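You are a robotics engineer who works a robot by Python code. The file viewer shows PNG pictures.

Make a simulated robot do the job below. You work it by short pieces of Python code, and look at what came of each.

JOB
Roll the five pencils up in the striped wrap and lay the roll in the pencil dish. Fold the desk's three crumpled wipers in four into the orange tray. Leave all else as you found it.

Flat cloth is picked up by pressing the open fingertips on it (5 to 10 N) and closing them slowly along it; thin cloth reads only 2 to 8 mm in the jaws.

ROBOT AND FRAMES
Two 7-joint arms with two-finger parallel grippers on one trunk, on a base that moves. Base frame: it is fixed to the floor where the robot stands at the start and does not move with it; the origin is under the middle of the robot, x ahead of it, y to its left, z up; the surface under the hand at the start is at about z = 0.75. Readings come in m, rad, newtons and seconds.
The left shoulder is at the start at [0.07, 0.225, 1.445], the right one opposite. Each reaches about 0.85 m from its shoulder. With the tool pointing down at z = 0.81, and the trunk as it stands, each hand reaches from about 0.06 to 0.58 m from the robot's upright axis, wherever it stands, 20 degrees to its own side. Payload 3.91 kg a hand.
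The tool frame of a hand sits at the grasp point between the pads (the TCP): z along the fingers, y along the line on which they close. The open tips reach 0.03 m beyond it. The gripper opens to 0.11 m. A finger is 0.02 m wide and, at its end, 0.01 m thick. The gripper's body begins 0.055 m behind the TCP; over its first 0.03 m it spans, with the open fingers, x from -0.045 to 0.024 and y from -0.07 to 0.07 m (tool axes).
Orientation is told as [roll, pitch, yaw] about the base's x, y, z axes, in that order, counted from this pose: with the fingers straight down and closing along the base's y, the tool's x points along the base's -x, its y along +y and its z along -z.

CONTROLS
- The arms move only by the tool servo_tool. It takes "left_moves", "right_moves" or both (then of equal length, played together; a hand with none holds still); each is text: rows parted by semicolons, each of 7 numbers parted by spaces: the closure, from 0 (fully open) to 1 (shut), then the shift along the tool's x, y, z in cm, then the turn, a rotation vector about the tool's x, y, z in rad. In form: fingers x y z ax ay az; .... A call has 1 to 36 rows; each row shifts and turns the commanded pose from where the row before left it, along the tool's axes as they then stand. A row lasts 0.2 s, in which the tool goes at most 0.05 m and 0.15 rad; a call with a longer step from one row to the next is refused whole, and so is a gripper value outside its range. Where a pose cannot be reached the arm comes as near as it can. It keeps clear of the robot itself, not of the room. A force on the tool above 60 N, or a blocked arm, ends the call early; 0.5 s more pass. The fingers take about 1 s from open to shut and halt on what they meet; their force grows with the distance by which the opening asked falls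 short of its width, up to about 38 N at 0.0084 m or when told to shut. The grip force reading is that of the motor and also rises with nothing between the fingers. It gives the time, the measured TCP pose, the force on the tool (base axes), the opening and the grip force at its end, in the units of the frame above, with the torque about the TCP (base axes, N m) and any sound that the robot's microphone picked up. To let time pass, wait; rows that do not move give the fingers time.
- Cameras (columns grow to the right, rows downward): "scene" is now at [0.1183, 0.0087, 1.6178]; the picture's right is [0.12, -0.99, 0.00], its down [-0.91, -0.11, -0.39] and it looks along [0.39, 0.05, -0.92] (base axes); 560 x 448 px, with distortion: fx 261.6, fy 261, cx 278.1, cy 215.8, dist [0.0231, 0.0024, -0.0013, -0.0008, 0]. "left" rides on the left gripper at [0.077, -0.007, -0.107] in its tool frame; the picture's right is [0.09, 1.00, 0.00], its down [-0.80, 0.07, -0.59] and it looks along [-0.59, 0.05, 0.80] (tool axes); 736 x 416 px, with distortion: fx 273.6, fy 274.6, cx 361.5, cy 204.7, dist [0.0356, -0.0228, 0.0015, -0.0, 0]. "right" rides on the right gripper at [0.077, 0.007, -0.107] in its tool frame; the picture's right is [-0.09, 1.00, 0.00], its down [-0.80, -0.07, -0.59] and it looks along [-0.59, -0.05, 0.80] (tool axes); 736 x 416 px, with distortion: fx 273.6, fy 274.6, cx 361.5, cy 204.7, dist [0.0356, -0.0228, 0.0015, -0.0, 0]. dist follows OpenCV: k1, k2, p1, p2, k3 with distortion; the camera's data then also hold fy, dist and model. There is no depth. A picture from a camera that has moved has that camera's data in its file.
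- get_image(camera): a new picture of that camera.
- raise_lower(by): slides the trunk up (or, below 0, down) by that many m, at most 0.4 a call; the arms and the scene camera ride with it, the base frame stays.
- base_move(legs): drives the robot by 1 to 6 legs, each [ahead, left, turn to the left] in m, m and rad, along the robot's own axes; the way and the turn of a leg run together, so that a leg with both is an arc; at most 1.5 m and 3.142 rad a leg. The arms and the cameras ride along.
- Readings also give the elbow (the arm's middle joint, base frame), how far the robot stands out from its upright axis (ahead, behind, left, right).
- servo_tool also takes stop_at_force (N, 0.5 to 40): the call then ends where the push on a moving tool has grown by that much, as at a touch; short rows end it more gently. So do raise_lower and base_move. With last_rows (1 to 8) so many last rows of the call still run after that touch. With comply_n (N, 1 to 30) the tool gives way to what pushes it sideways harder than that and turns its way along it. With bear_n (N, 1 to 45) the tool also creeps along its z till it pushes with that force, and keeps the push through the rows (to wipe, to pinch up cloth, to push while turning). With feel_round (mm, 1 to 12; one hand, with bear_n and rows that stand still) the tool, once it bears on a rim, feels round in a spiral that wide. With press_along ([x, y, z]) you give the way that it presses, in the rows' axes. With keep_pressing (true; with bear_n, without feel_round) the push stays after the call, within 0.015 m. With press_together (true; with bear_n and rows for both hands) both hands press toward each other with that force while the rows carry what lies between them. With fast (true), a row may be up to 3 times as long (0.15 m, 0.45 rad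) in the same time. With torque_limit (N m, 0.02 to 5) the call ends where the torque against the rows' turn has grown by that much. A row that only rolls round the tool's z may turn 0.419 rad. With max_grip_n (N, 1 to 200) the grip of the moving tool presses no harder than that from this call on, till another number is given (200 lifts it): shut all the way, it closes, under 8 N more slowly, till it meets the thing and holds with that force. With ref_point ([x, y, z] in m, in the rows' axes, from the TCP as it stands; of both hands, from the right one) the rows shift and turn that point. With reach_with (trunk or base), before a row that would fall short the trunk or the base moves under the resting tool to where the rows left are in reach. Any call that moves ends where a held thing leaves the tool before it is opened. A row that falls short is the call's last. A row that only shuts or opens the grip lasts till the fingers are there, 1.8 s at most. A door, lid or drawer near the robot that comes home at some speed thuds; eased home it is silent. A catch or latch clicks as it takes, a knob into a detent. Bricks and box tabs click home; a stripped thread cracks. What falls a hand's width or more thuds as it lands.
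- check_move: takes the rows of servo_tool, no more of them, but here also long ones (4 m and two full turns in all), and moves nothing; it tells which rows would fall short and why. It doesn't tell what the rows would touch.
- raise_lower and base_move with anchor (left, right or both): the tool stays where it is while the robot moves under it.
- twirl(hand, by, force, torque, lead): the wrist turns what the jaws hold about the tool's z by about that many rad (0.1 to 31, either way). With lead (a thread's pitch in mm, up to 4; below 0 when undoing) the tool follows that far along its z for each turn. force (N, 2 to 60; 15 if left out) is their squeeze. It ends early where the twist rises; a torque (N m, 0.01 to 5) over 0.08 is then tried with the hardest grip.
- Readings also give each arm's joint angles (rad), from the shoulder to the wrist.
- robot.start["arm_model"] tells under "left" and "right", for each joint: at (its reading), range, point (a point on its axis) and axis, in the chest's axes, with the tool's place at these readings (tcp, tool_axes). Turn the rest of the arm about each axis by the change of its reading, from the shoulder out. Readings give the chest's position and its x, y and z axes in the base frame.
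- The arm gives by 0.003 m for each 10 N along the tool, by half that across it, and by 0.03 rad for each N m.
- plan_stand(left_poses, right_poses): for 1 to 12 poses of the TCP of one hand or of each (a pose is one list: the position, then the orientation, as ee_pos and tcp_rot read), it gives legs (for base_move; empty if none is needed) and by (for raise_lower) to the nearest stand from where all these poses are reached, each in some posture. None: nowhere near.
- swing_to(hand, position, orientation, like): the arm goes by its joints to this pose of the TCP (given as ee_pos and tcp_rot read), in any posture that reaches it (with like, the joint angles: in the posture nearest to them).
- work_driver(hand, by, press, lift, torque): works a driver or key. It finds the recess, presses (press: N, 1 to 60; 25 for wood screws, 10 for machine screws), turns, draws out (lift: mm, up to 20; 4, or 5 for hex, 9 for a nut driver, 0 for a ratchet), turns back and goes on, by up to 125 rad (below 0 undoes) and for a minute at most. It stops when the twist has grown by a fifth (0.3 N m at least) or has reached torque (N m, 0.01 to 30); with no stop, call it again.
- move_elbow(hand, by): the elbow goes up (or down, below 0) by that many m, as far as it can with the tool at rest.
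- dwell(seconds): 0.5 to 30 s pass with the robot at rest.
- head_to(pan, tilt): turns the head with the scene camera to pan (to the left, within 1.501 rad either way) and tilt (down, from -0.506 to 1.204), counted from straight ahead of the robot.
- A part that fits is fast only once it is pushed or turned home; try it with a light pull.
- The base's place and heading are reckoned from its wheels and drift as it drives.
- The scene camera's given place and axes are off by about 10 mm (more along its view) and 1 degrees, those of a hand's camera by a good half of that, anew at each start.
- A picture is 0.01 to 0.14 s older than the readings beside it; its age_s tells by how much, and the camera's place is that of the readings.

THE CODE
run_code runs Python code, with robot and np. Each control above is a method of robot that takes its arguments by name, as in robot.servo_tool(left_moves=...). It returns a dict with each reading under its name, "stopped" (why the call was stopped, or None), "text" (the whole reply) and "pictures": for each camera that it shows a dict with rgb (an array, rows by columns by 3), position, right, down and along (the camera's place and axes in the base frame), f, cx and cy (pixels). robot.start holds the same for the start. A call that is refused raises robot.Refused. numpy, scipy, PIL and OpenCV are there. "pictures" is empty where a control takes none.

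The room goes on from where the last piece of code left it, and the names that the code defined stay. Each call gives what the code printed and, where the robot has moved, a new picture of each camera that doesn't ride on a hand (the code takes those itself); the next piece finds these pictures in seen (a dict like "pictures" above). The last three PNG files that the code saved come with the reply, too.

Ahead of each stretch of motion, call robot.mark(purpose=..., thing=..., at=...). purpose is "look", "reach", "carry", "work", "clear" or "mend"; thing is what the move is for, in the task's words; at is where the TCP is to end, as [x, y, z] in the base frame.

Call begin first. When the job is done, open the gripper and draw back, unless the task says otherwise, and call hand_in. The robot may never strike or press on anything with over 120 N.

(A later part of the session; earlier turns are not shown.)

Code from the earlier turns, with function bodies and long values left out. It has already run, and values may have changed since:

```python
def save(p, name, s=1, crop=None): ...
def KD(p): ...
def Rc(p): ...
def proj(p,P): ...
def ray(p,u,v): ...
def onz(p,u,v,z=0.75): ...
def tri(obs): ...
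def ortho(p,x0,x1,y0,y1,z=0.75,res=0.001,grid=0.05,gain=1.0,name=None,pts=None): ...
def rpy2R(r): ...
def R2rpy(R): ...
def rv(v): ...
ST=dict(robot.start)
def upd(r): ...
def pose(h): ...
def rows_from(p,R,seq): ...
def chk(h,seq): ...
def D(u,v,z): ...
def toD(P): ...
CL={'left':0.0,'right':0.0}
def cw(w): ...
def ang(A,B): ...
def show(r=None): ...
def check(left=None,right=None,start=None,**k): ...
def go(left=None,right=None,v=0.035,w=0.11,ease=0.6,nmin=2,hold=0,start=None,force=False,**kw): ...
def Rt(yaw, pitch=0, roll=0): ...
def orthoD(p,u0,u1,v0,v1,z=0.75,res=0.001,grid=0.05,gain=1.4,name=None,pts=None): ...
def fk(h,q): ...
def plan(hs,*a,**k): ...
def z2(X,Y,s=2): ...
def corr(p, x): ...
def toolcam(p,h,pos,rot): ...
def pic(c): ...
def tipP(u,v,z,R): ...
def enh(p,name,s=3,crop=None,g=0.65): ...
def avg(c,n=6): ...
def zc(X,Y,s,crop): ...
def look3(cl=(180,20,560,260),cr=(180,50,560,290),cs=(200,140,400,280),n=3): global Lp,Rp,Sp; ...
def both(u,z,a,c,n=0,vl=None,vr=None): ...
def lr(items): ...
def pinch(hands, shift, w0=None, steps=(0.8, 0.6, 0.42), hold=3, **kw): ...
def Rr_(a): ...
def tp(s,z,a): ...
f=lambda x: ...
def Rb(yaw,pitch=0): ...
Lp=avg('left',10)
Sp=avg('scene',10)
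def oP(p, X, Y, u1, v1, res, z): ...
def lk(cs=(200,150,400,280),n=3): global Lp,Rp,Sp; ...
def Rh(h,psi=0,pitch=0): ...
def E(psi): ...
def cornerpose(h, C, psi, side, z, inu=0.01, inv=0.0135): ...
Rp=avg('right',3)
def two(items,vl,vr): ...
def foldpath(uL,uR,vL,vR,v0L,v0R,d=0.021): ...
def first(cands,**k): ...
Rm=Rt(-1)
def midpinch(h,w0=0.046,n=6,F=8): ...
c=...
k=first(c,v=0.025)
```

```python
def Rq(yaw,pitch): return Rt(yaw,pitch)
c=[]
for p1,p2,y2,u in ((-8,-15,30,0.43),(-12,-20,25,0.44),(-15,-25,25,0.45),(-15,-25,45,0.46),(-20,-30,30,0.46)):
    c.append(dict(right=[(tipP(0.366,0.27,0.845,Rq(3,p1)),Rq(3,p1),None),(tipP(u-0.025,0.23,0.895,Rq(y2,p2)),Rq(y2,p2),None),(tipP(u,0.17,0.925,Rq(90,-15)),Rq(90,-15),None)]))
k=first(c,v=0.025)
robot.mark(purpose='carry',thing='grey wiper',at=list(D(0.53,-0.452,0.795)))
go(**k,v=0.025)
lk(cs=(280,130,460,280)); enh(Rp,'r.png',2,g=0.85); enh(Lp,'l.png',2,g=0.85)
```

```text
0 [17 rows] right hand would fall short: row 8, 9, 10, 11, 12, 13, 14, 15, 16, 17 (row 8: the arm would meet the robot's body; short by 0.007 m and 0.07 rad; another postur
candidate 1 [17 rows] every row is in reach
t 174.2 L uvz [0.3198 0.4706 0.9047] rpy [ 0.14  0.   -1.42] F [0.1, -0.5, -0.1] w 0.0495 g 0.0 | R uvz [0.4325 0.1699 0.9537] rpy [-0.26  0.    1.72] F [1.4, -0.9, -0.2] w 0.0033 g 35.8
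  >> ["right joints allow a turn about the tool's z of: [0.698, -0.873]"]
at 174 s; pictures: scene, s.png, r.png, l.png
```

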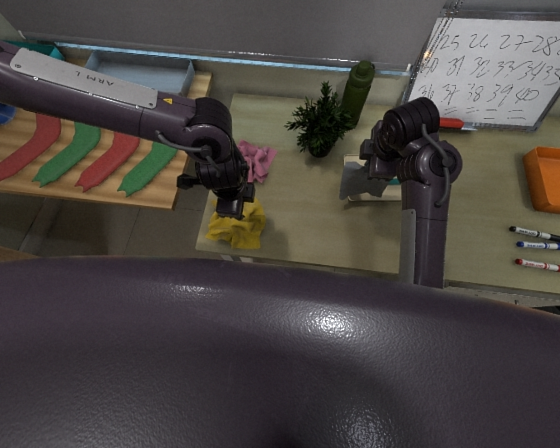

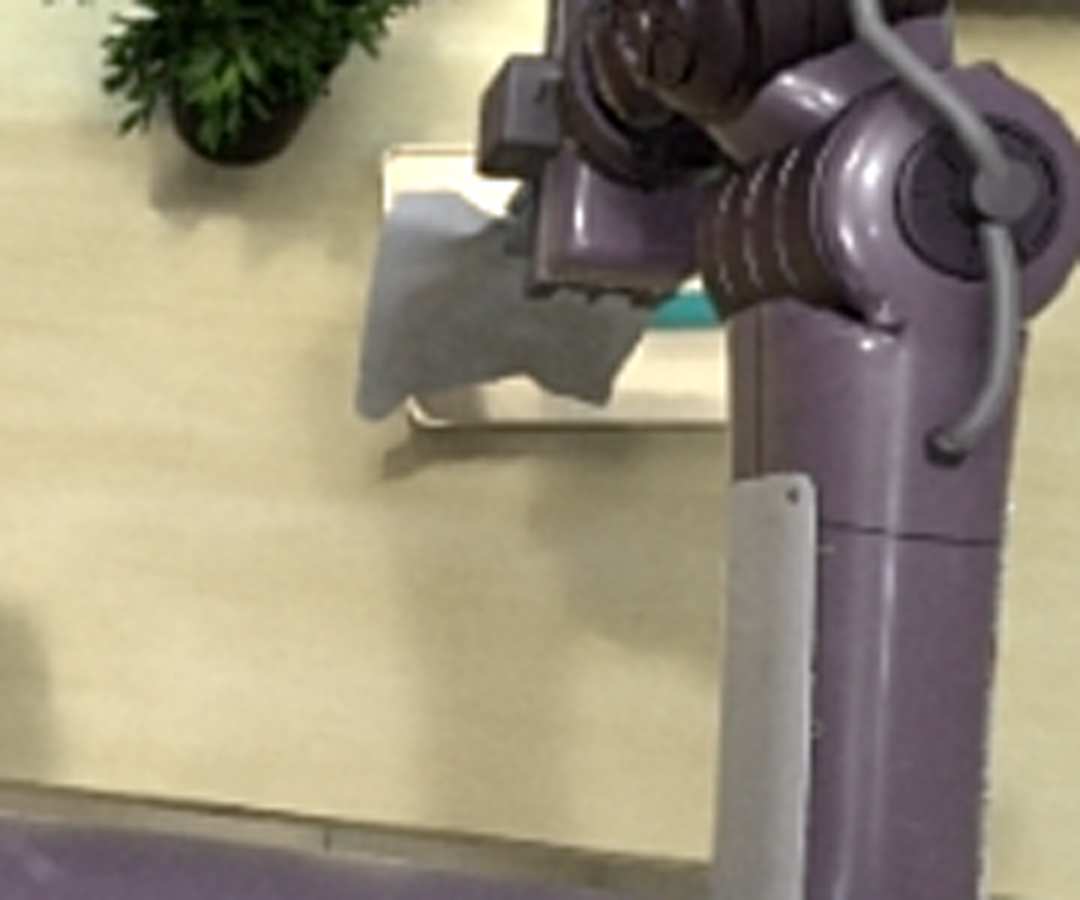

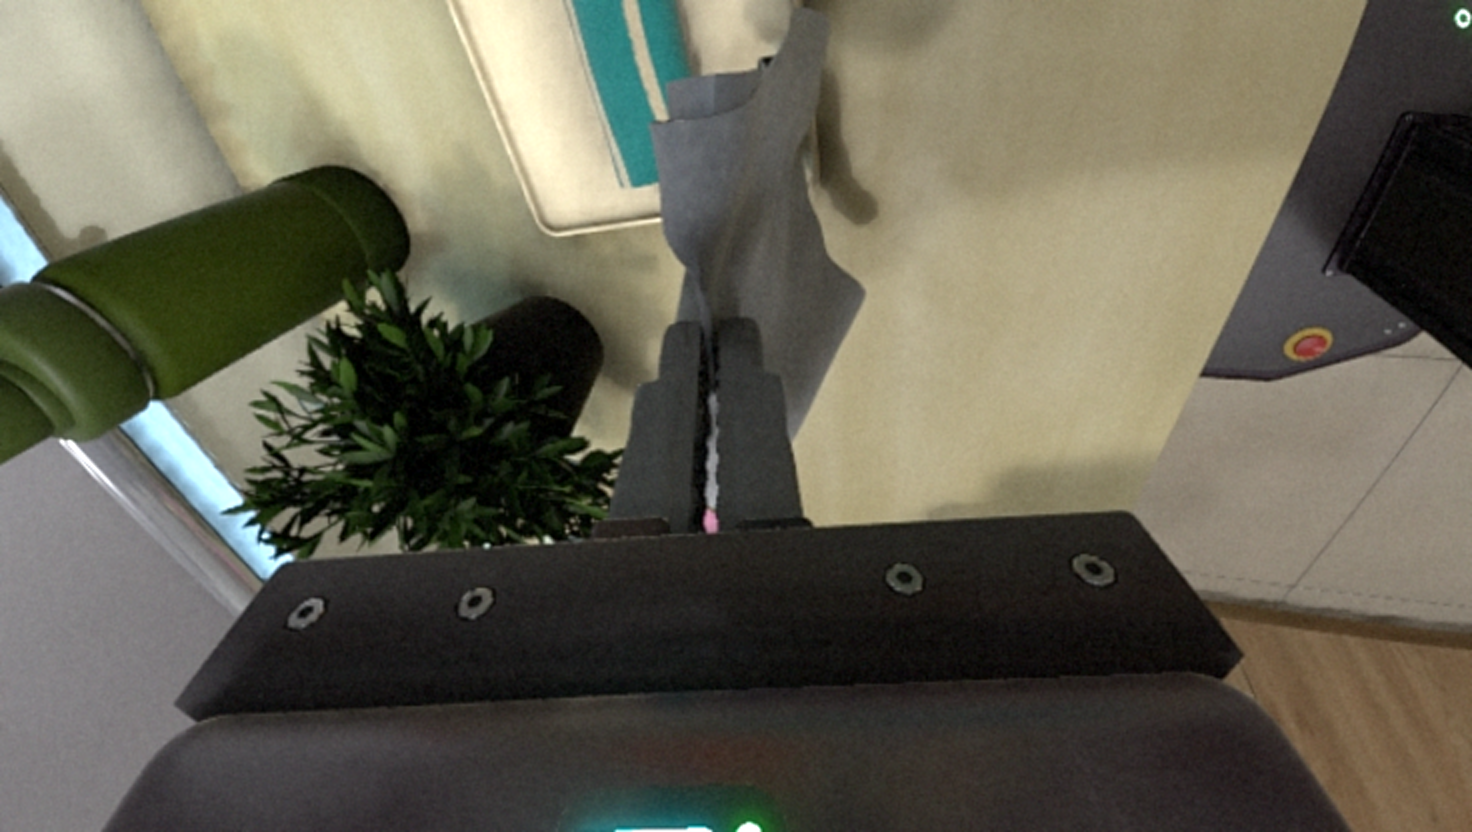

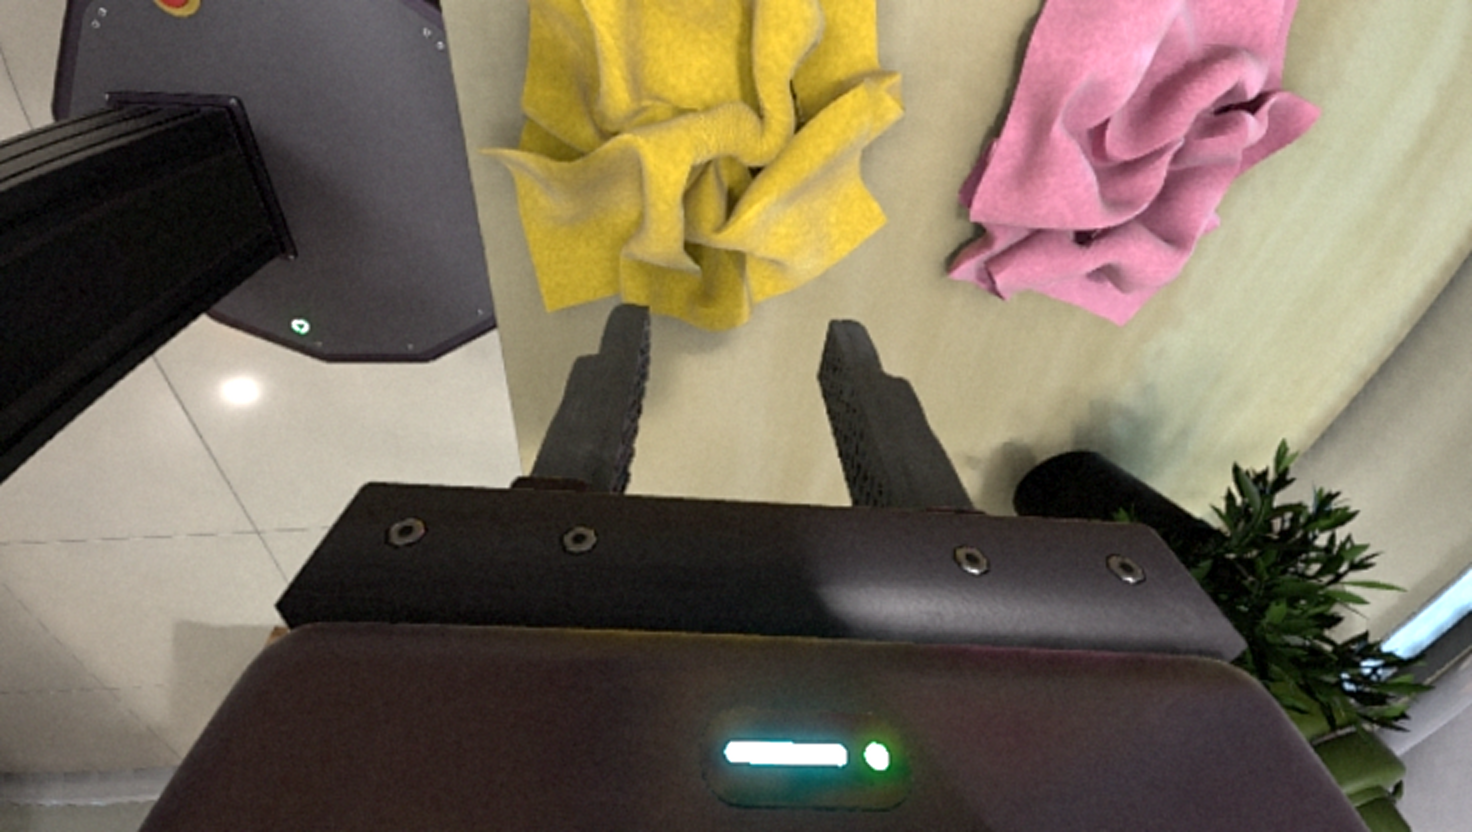

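```python
res=upd(robot.base_move(legs=[[0.065,-0.52,0.0]])); show(res); print(ST['robot x, y, heading'])
lk(cs=(260,110,480,280)); enh(Rp,'r.png',2,g=0.85)
orthoD(Sp,0.22,0.85,-0.7,0.05,z=0.80,res=0.0006,name='l.png')
```

```text
t 183.0 L uvz [0.3744 0.0378 0.9047] rpy [ 0.14  0.   -1.42] F [-0.5, -1.0, 0.3] w 0.0495 g 0.1 | R uvz [ 0.4852 -0.2637  0.9538] rpy [-0.26  0.    1.71] F [-0.1, -0.9, -0.6] w 0.0033 g 36.1
STOPPED stopped in leg 1: the robot was blocked (the scanner: something stands in the base's way); the commanded pose is now the measured one
  >> ['stops so far: 1', "stopped in leg 1: the robot was blocked (the scanner: something stands in the base's way); the commanded pose is now the measured one"]
[0.0076, -0.102, 0.143]
at 183 s; pictures: scene, s.png, r.png, l.png
```

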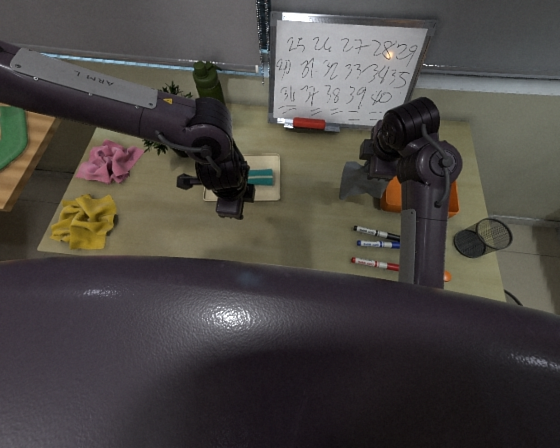

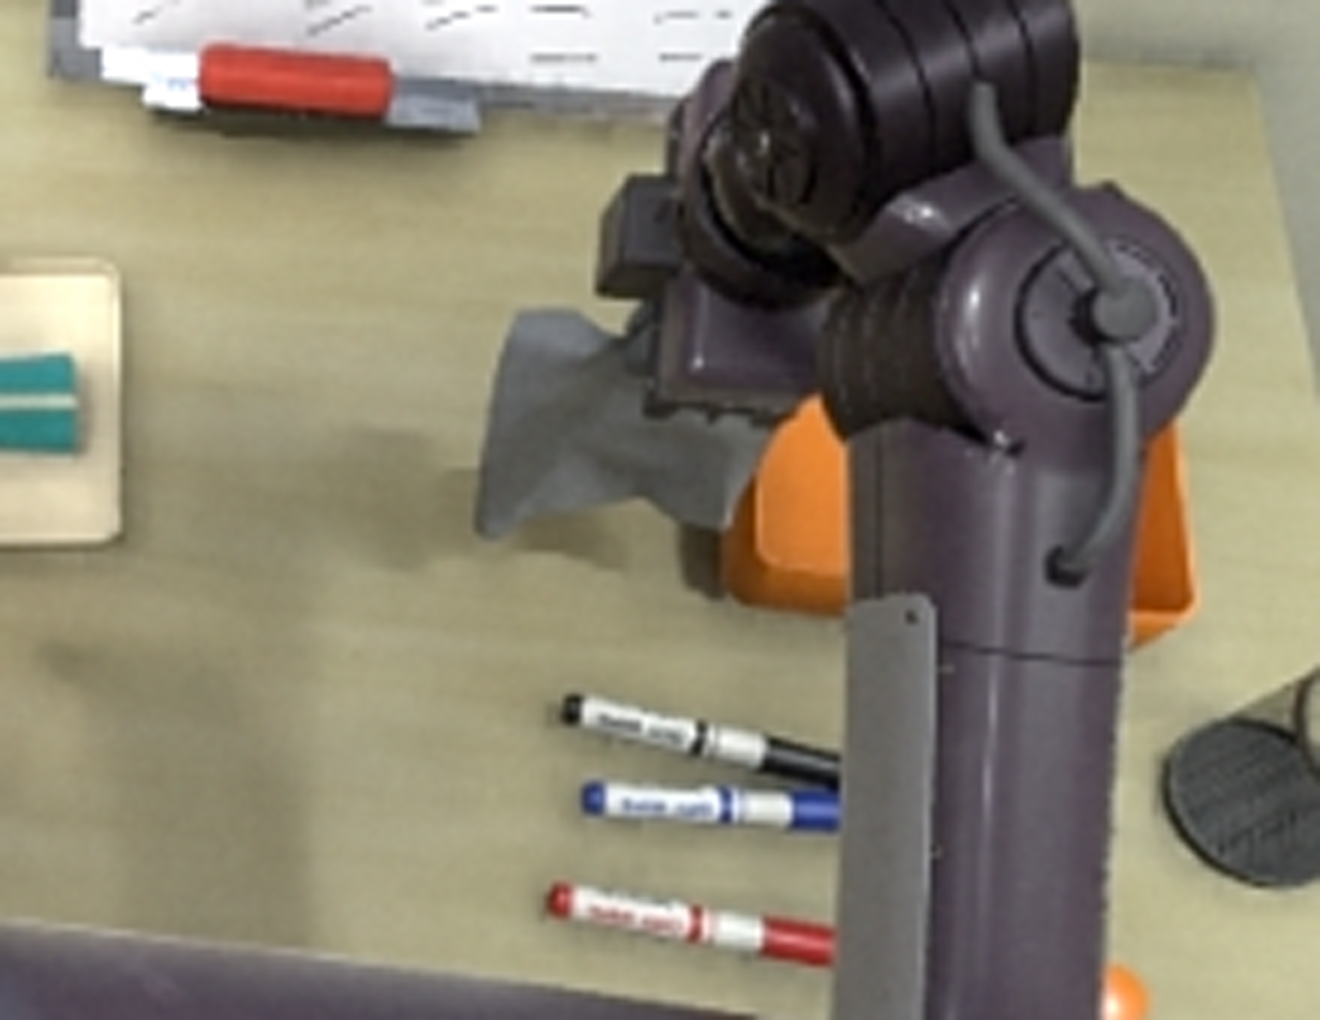

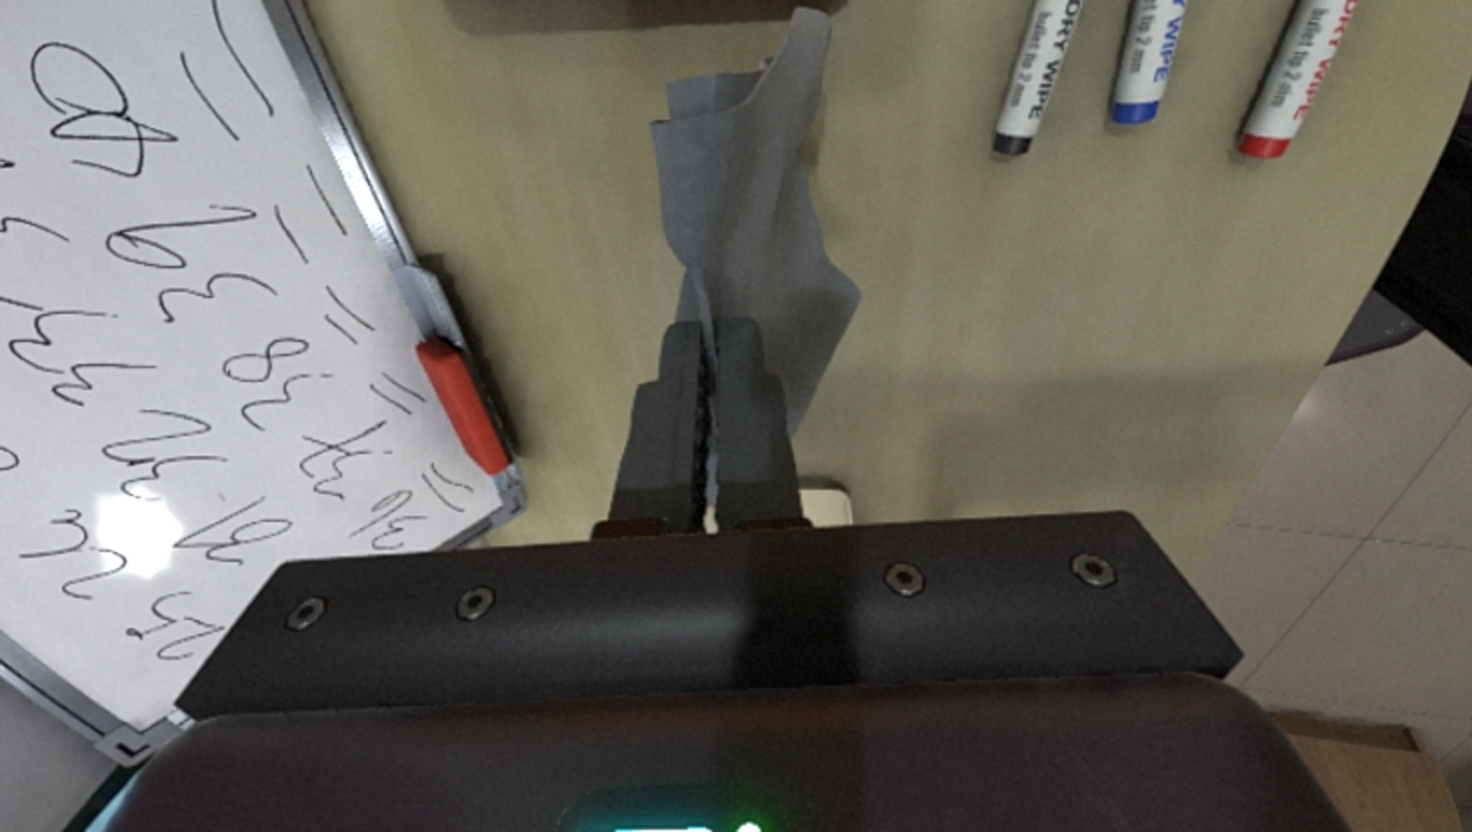

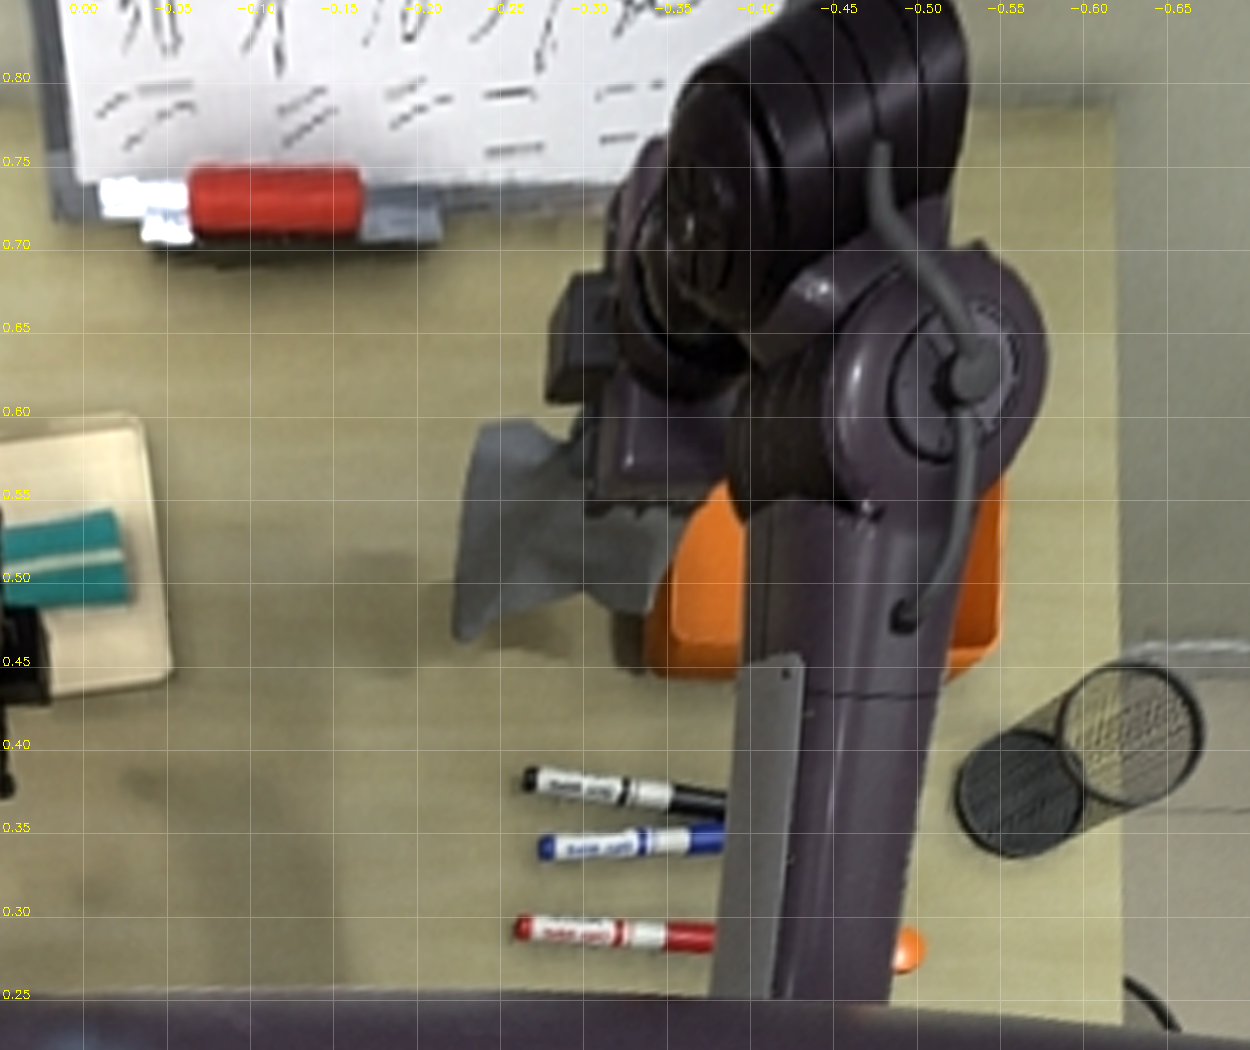

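```python
VT=-0.451
def T(u,v,z,p): R=Rt(90,p); return (tipP(u,v,z,R),R,None)
c=[]
for pf in (-25,-32,-40,-48):
    c.append(dict(right=[T(0.61,-0.37,0.94,(pf-15)/2),T(0.705,VT+0.005,0.928,pf),T(0.712,VT,0.878,pf),T(0.668,VT,0.835,pf+2),T(0.61,VT,0.808,(pf-20)/2),T(0.56,VT,0.785,-22),T(0.527,VT,0.768,-20)]))
k=first(c,v=0.02)
wp=k['right']
robot.mark(purpose='carry',thing='grey wiper',at=list(wp[-1][0]))
go(right=wp[:3],v=0.025)
lk(cs=(320,90,500,250)); enh(Rp,'r.png',2,g=0.85)
```

```text
candidate 0 [28 rows] every row is in reach
t 186.5 L uvz [0.3745 0.037  0.9049] rpy [ 0.14  0.   -1.42] F [-0.9, -0.5, 0.2] w 0.0495 g 0.1 | R uvz [ 0.6996 -0.4522  0.9048] rpy [-0.43  0.    1.72] F [1.7, -0.2, 2.0] w 0.0033 g 36.3
  >> ["right joints allow a turn about the tool's z of: [6.283, -3.84]", 'stops so far: 1']
at 187 s; pictures: scene, l.png, s.png, r.png
```

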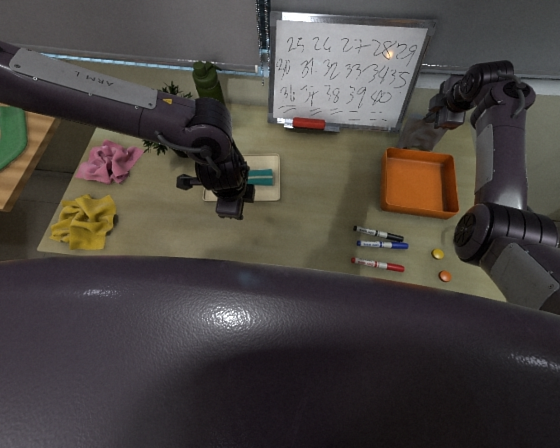

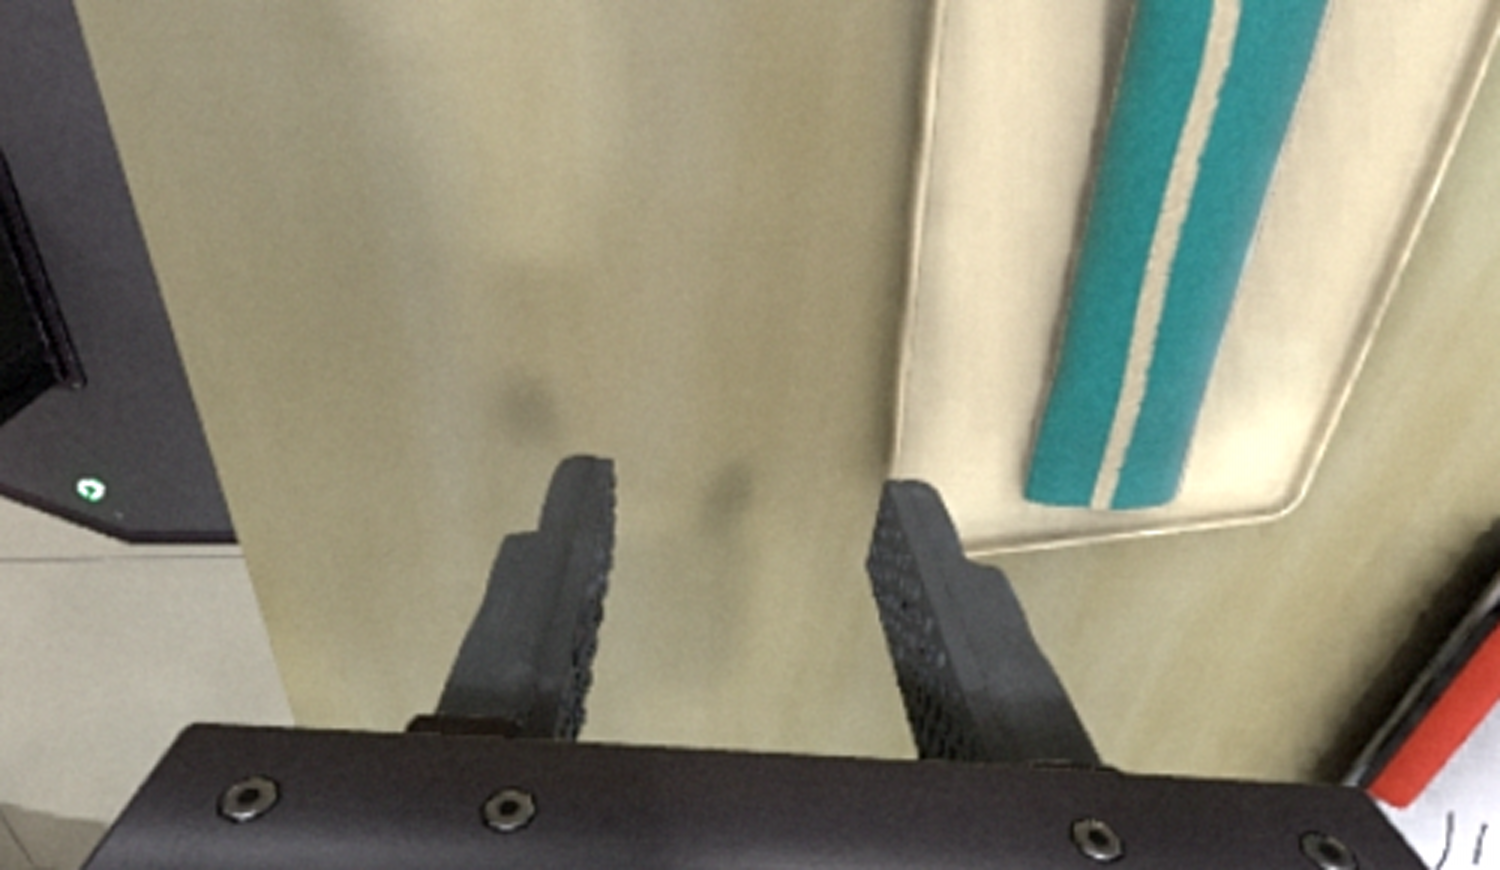

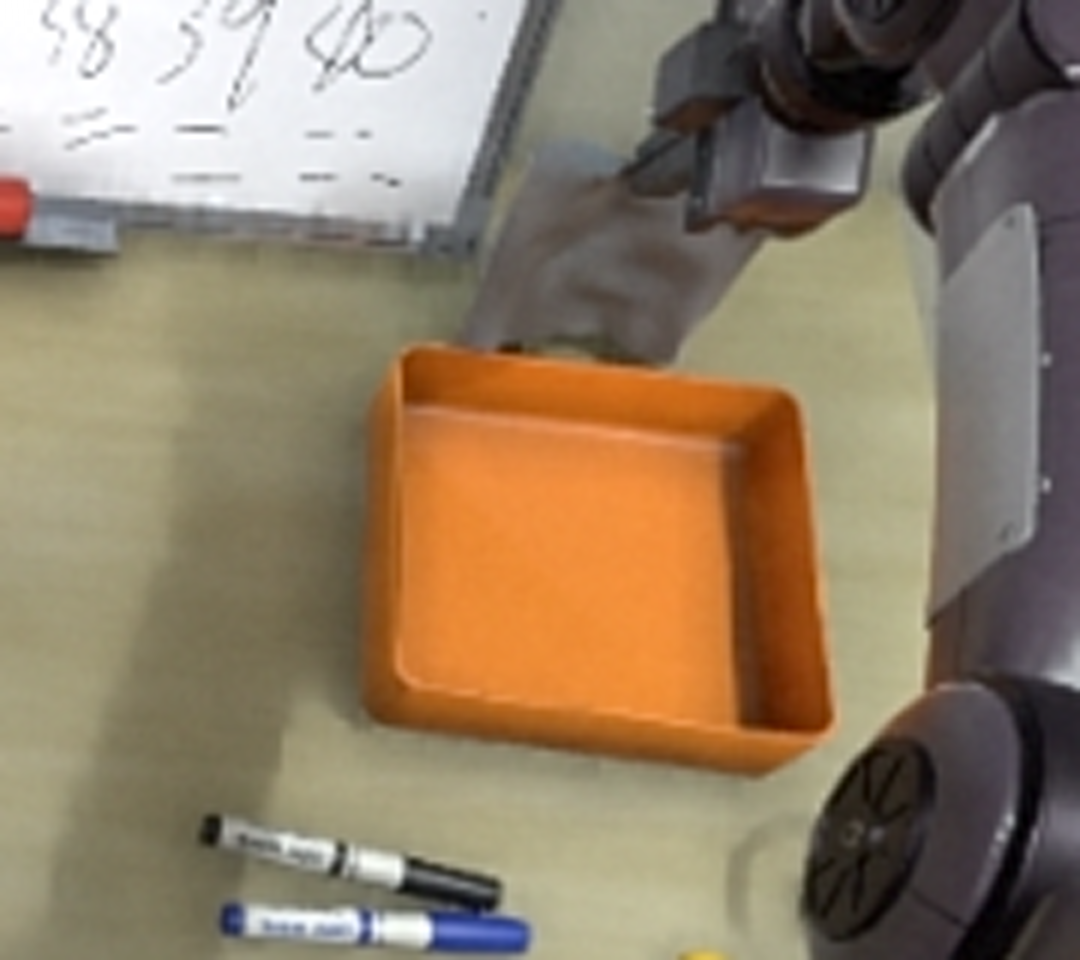

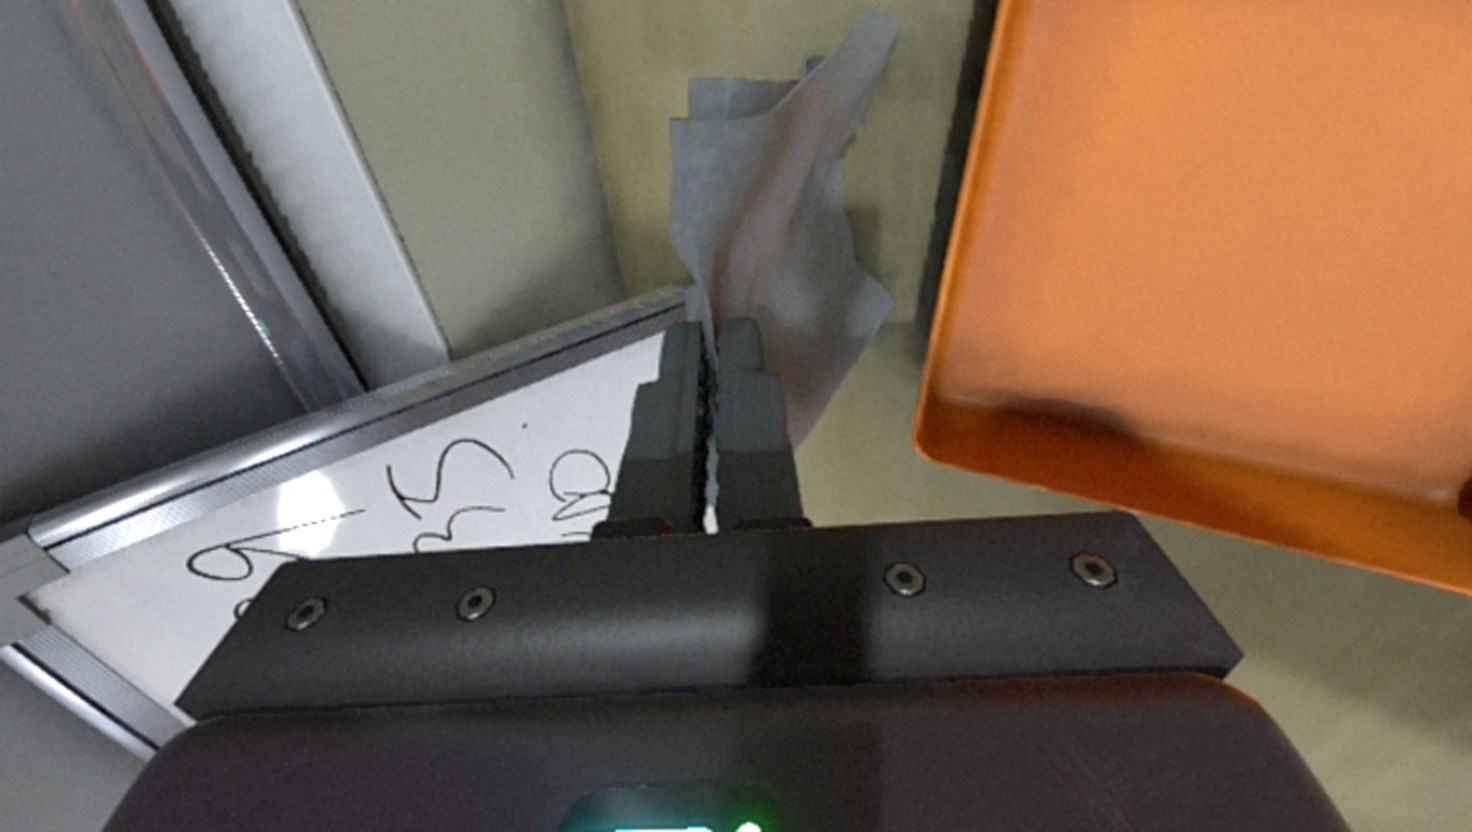

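```python
X,e=tri([(Sp,*zc(404,351,6,(320,90))),(Rp,*z2(919,450))]); print(toD(X),e)
zr=X[2]
for q in ((796,392),(830,728),(404,680)): print(toD(onz(Sp,*zc(*q,6,(320,90)),zr)))
assert zr<0.808 and abs(toD(X)[0]-0.66)<0.015
go(right=wp[3:],v=0.015,ease=0.5)
lk(cs=(340,110,480,240)); enh(Rp,'r.png',2,g=0.85)
```

```text
[ 0.6604 -0.3636  0.7961] [array([-0. , -0.1]), array([ 0.3, -0.2])]
[ 0.6544 -0.5562  0.7961]
[ 0.4672 -0.5488  0.7961]
[ 0.4704 -0.3578  0.7961]
t 191.6 L uvz [0.3744 0.0371 0.9048] rpy [ 0.14  0.   -1.42] F [-0.7, 0.0, 0.7] w 0.0495 g 0.0 | R uvz [ 0.5161 -0.4502  0.796 ] rpy [-0.35 -0.    1.72] F [0.6, -1.0, 0.8] w 0.0033 g 36.3
  >> ["right joints allow a turn about the tool's z of: [1.571, -3.142]", 'stops so far: 1']
at 192 s; pictures: scene, l.png, s.png, r.png
```

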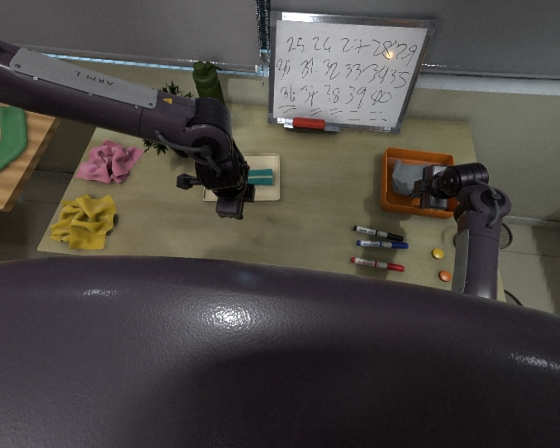

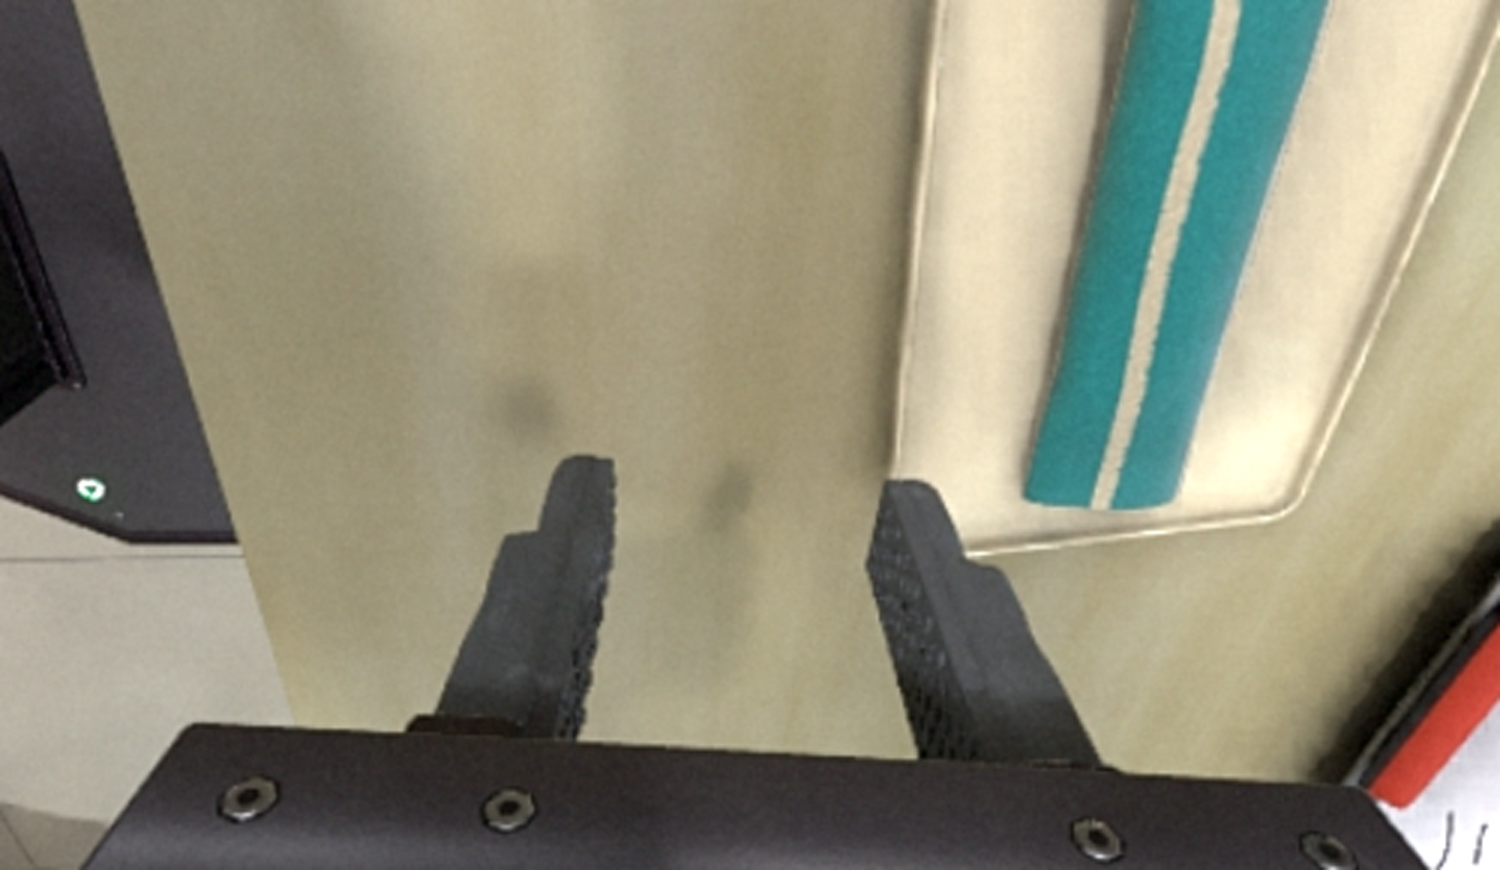

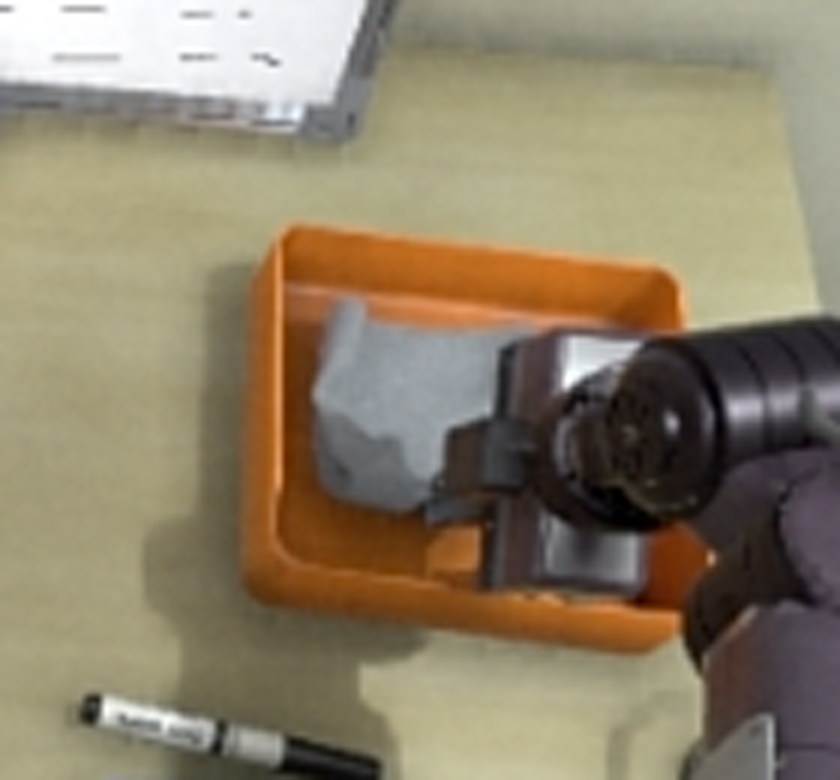

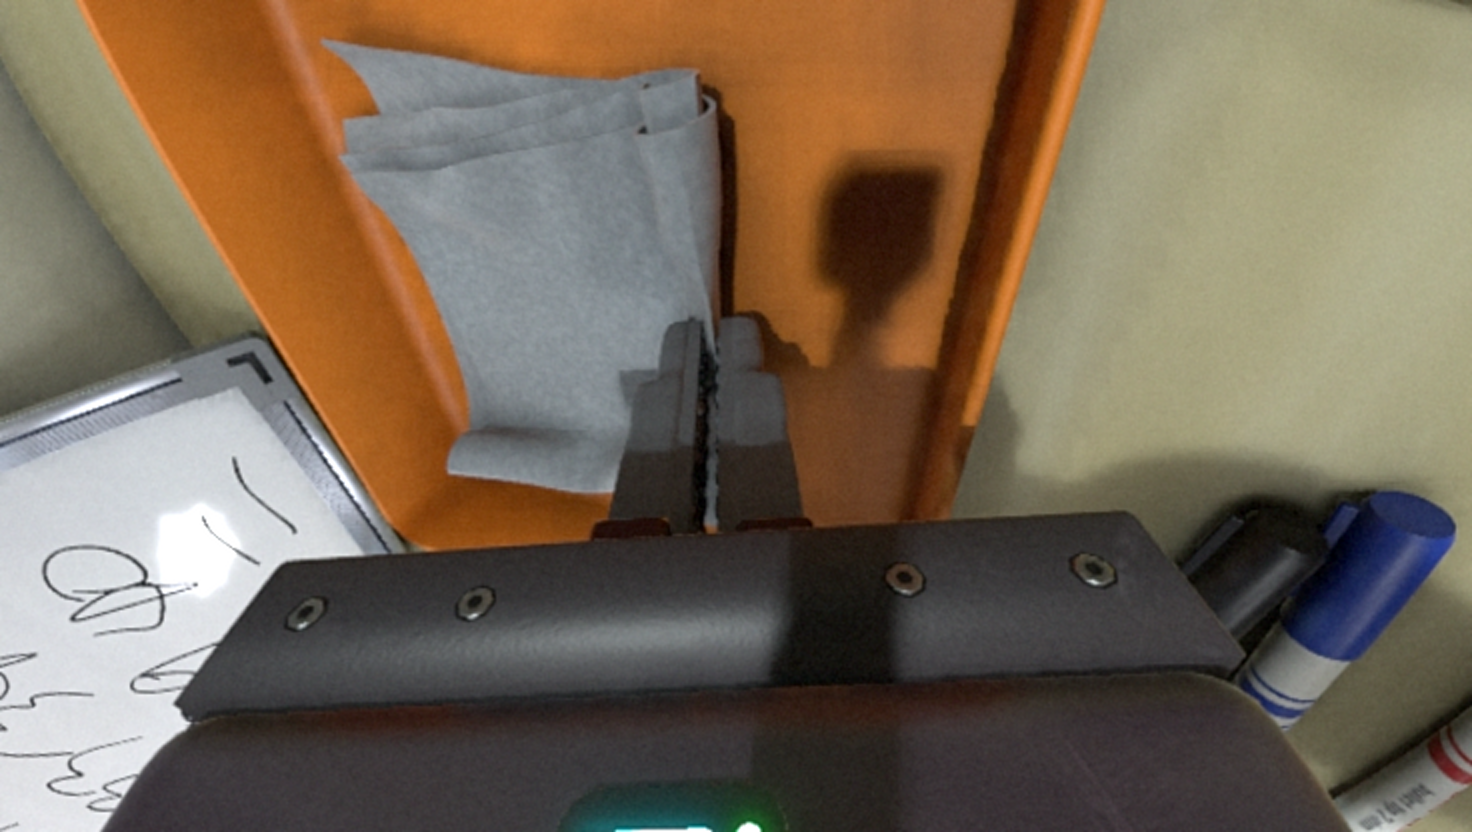

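```python
robot.mark(purpose='clear',thing='grey wiper',at=list(T(0.52,VT+0.01,0.88,-15)[0]))
go(right=[(None,None,cw(0.018))],nmin=1,ease=0)
go(right=[T(0.517,VT,0.783,-19)+(2,),T(0.515,VT,0.815,-17),(T(0.535,VT+0.01,0.88,-12)[0],Rt(90,-12),cw(0.06))],v=0.02)
lk(cs=(340,110,480,240)); enh(Rp,'r.png',2,g=0.85)
orthoD(Rp,0.46,0.68,-0.57,-0.33,z=0.757,res=0.00025,grid=0.02,name='l.png',gain=1.7)
```

```text
t 192.4 L uvz [0.3744 0.0371 0.9049] rpy [ 0.14  0.   -1.42] F [-0.6, 0.0, 0.8] w 0.0495 g 0.0 | R uvz [ 0.5171 -0.4492  0.7962] rpy [-0.35 -0.    1.72] F [-0.3, -1.1, 0.3] w 0.0182 g 0.2
  >> ["right joints allow a turn about the tool's z of: [1.571, -3.142]", 'stops so far: 1']
t 194.5 L uvz [0.3744 0.0372 0.9049] rpy [ 0.14  0.   -1.42] F [-0.7, 0.0, 0.7] w 0.0495 g 0.0 | R uvz [ 0.5279 -0.4419  0.9096] rpy [-0.22 -0.    1.72] F [2.0, -2.9, 0.3] w 0.0597 g 0.0
  >> ["right joints allow a turn about the tool's z of: [6.109, -2.269]", 'stops so far: 1']
at 195 s; pictures: scene, s.png, r.png, l.png
```

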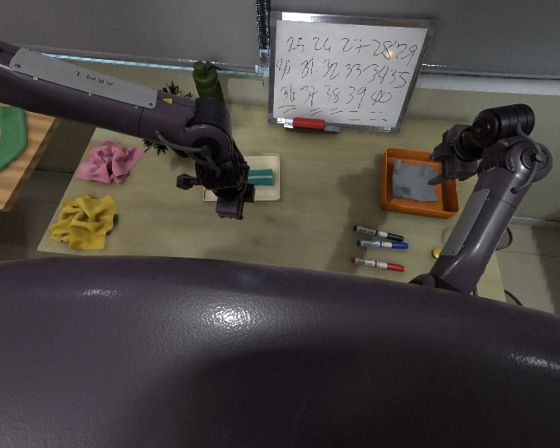

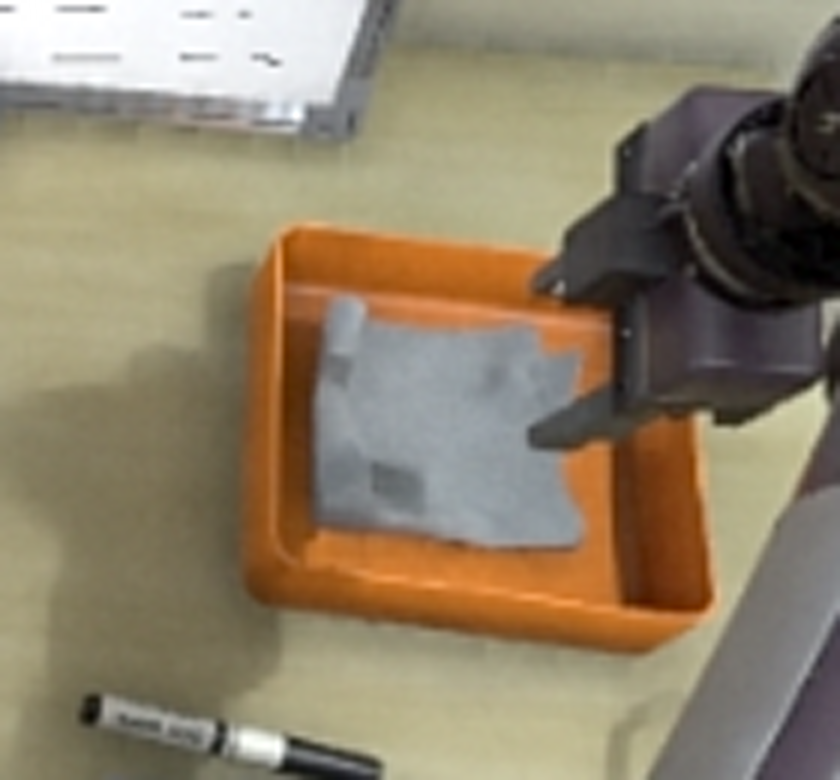

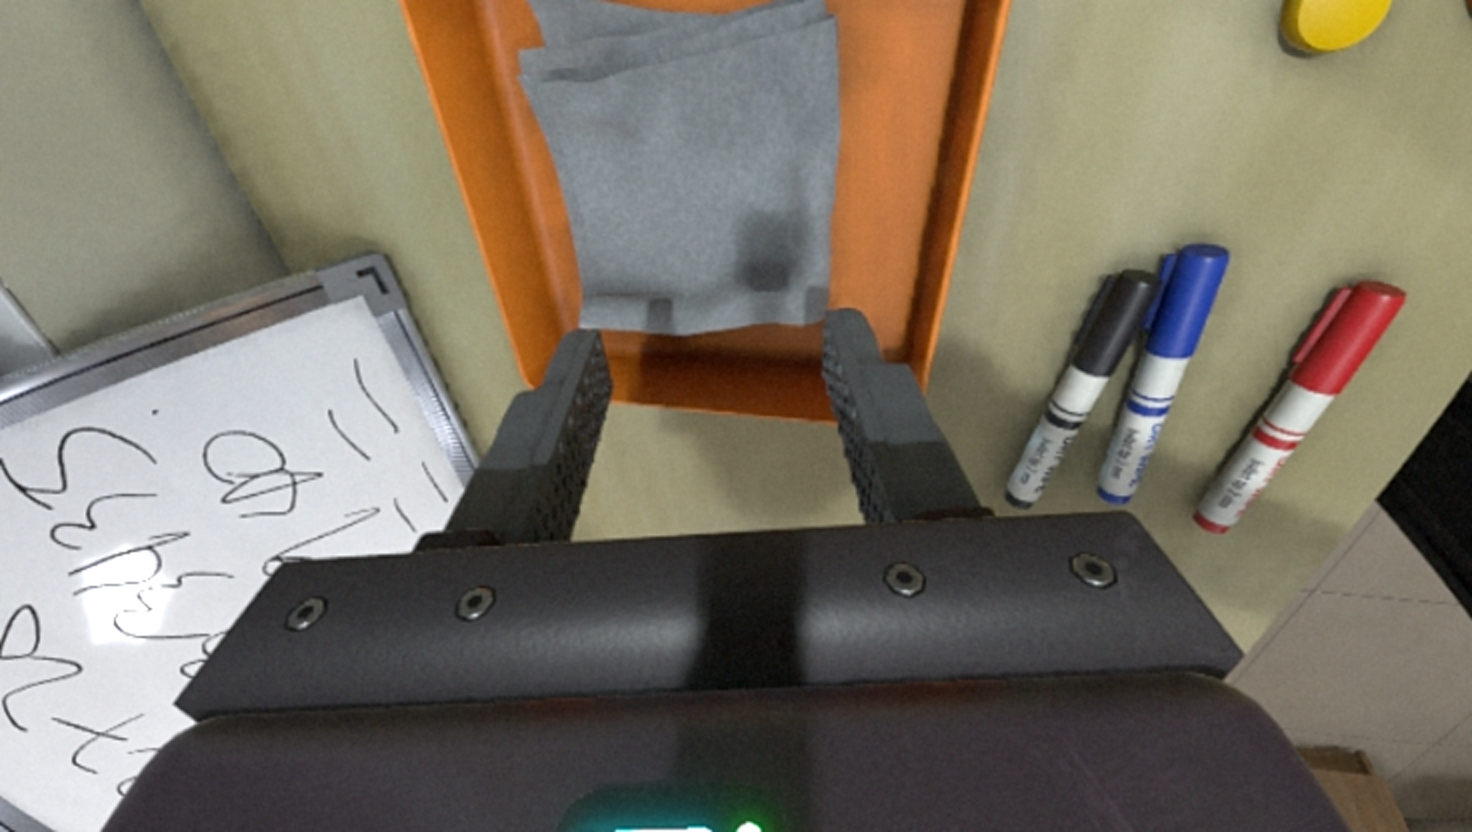

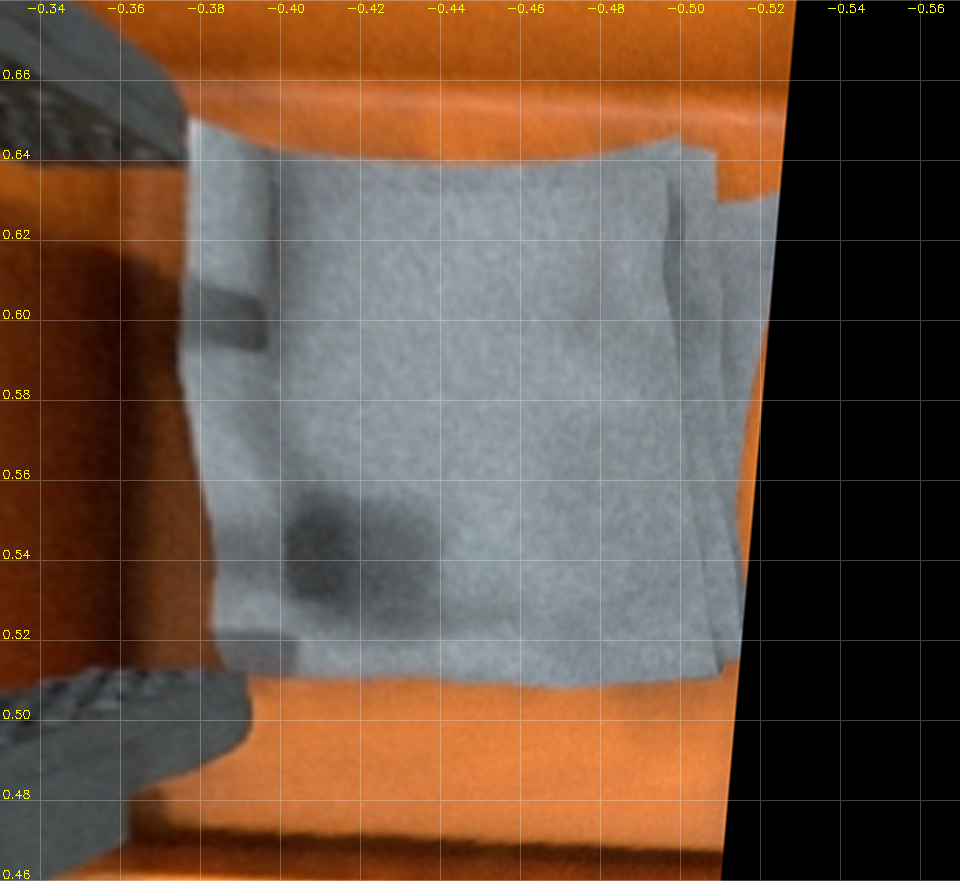

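```python
Sp=avg('scene',12); Rp=avg('right',8)
orthoD(Sp,0.46,0.68,-0.57,-0.33,z=0.756,res=0.00025,grid=0.02,name='s.png',gain=1.7)
enh(Rp,'r.png',6,(230,0,450,180),g=1.2)
print(ST['right_joint angles'],ST['left_joint angles'])
```

```text
[0.288, -0.007, 0.463, 1.55, -0.731, -1.621, -1.306] [1.564, 0.649, -2.105, 2.037, -1.049, -0.379, 1.321]
at 195 s; pictures: s.png, r.png
```

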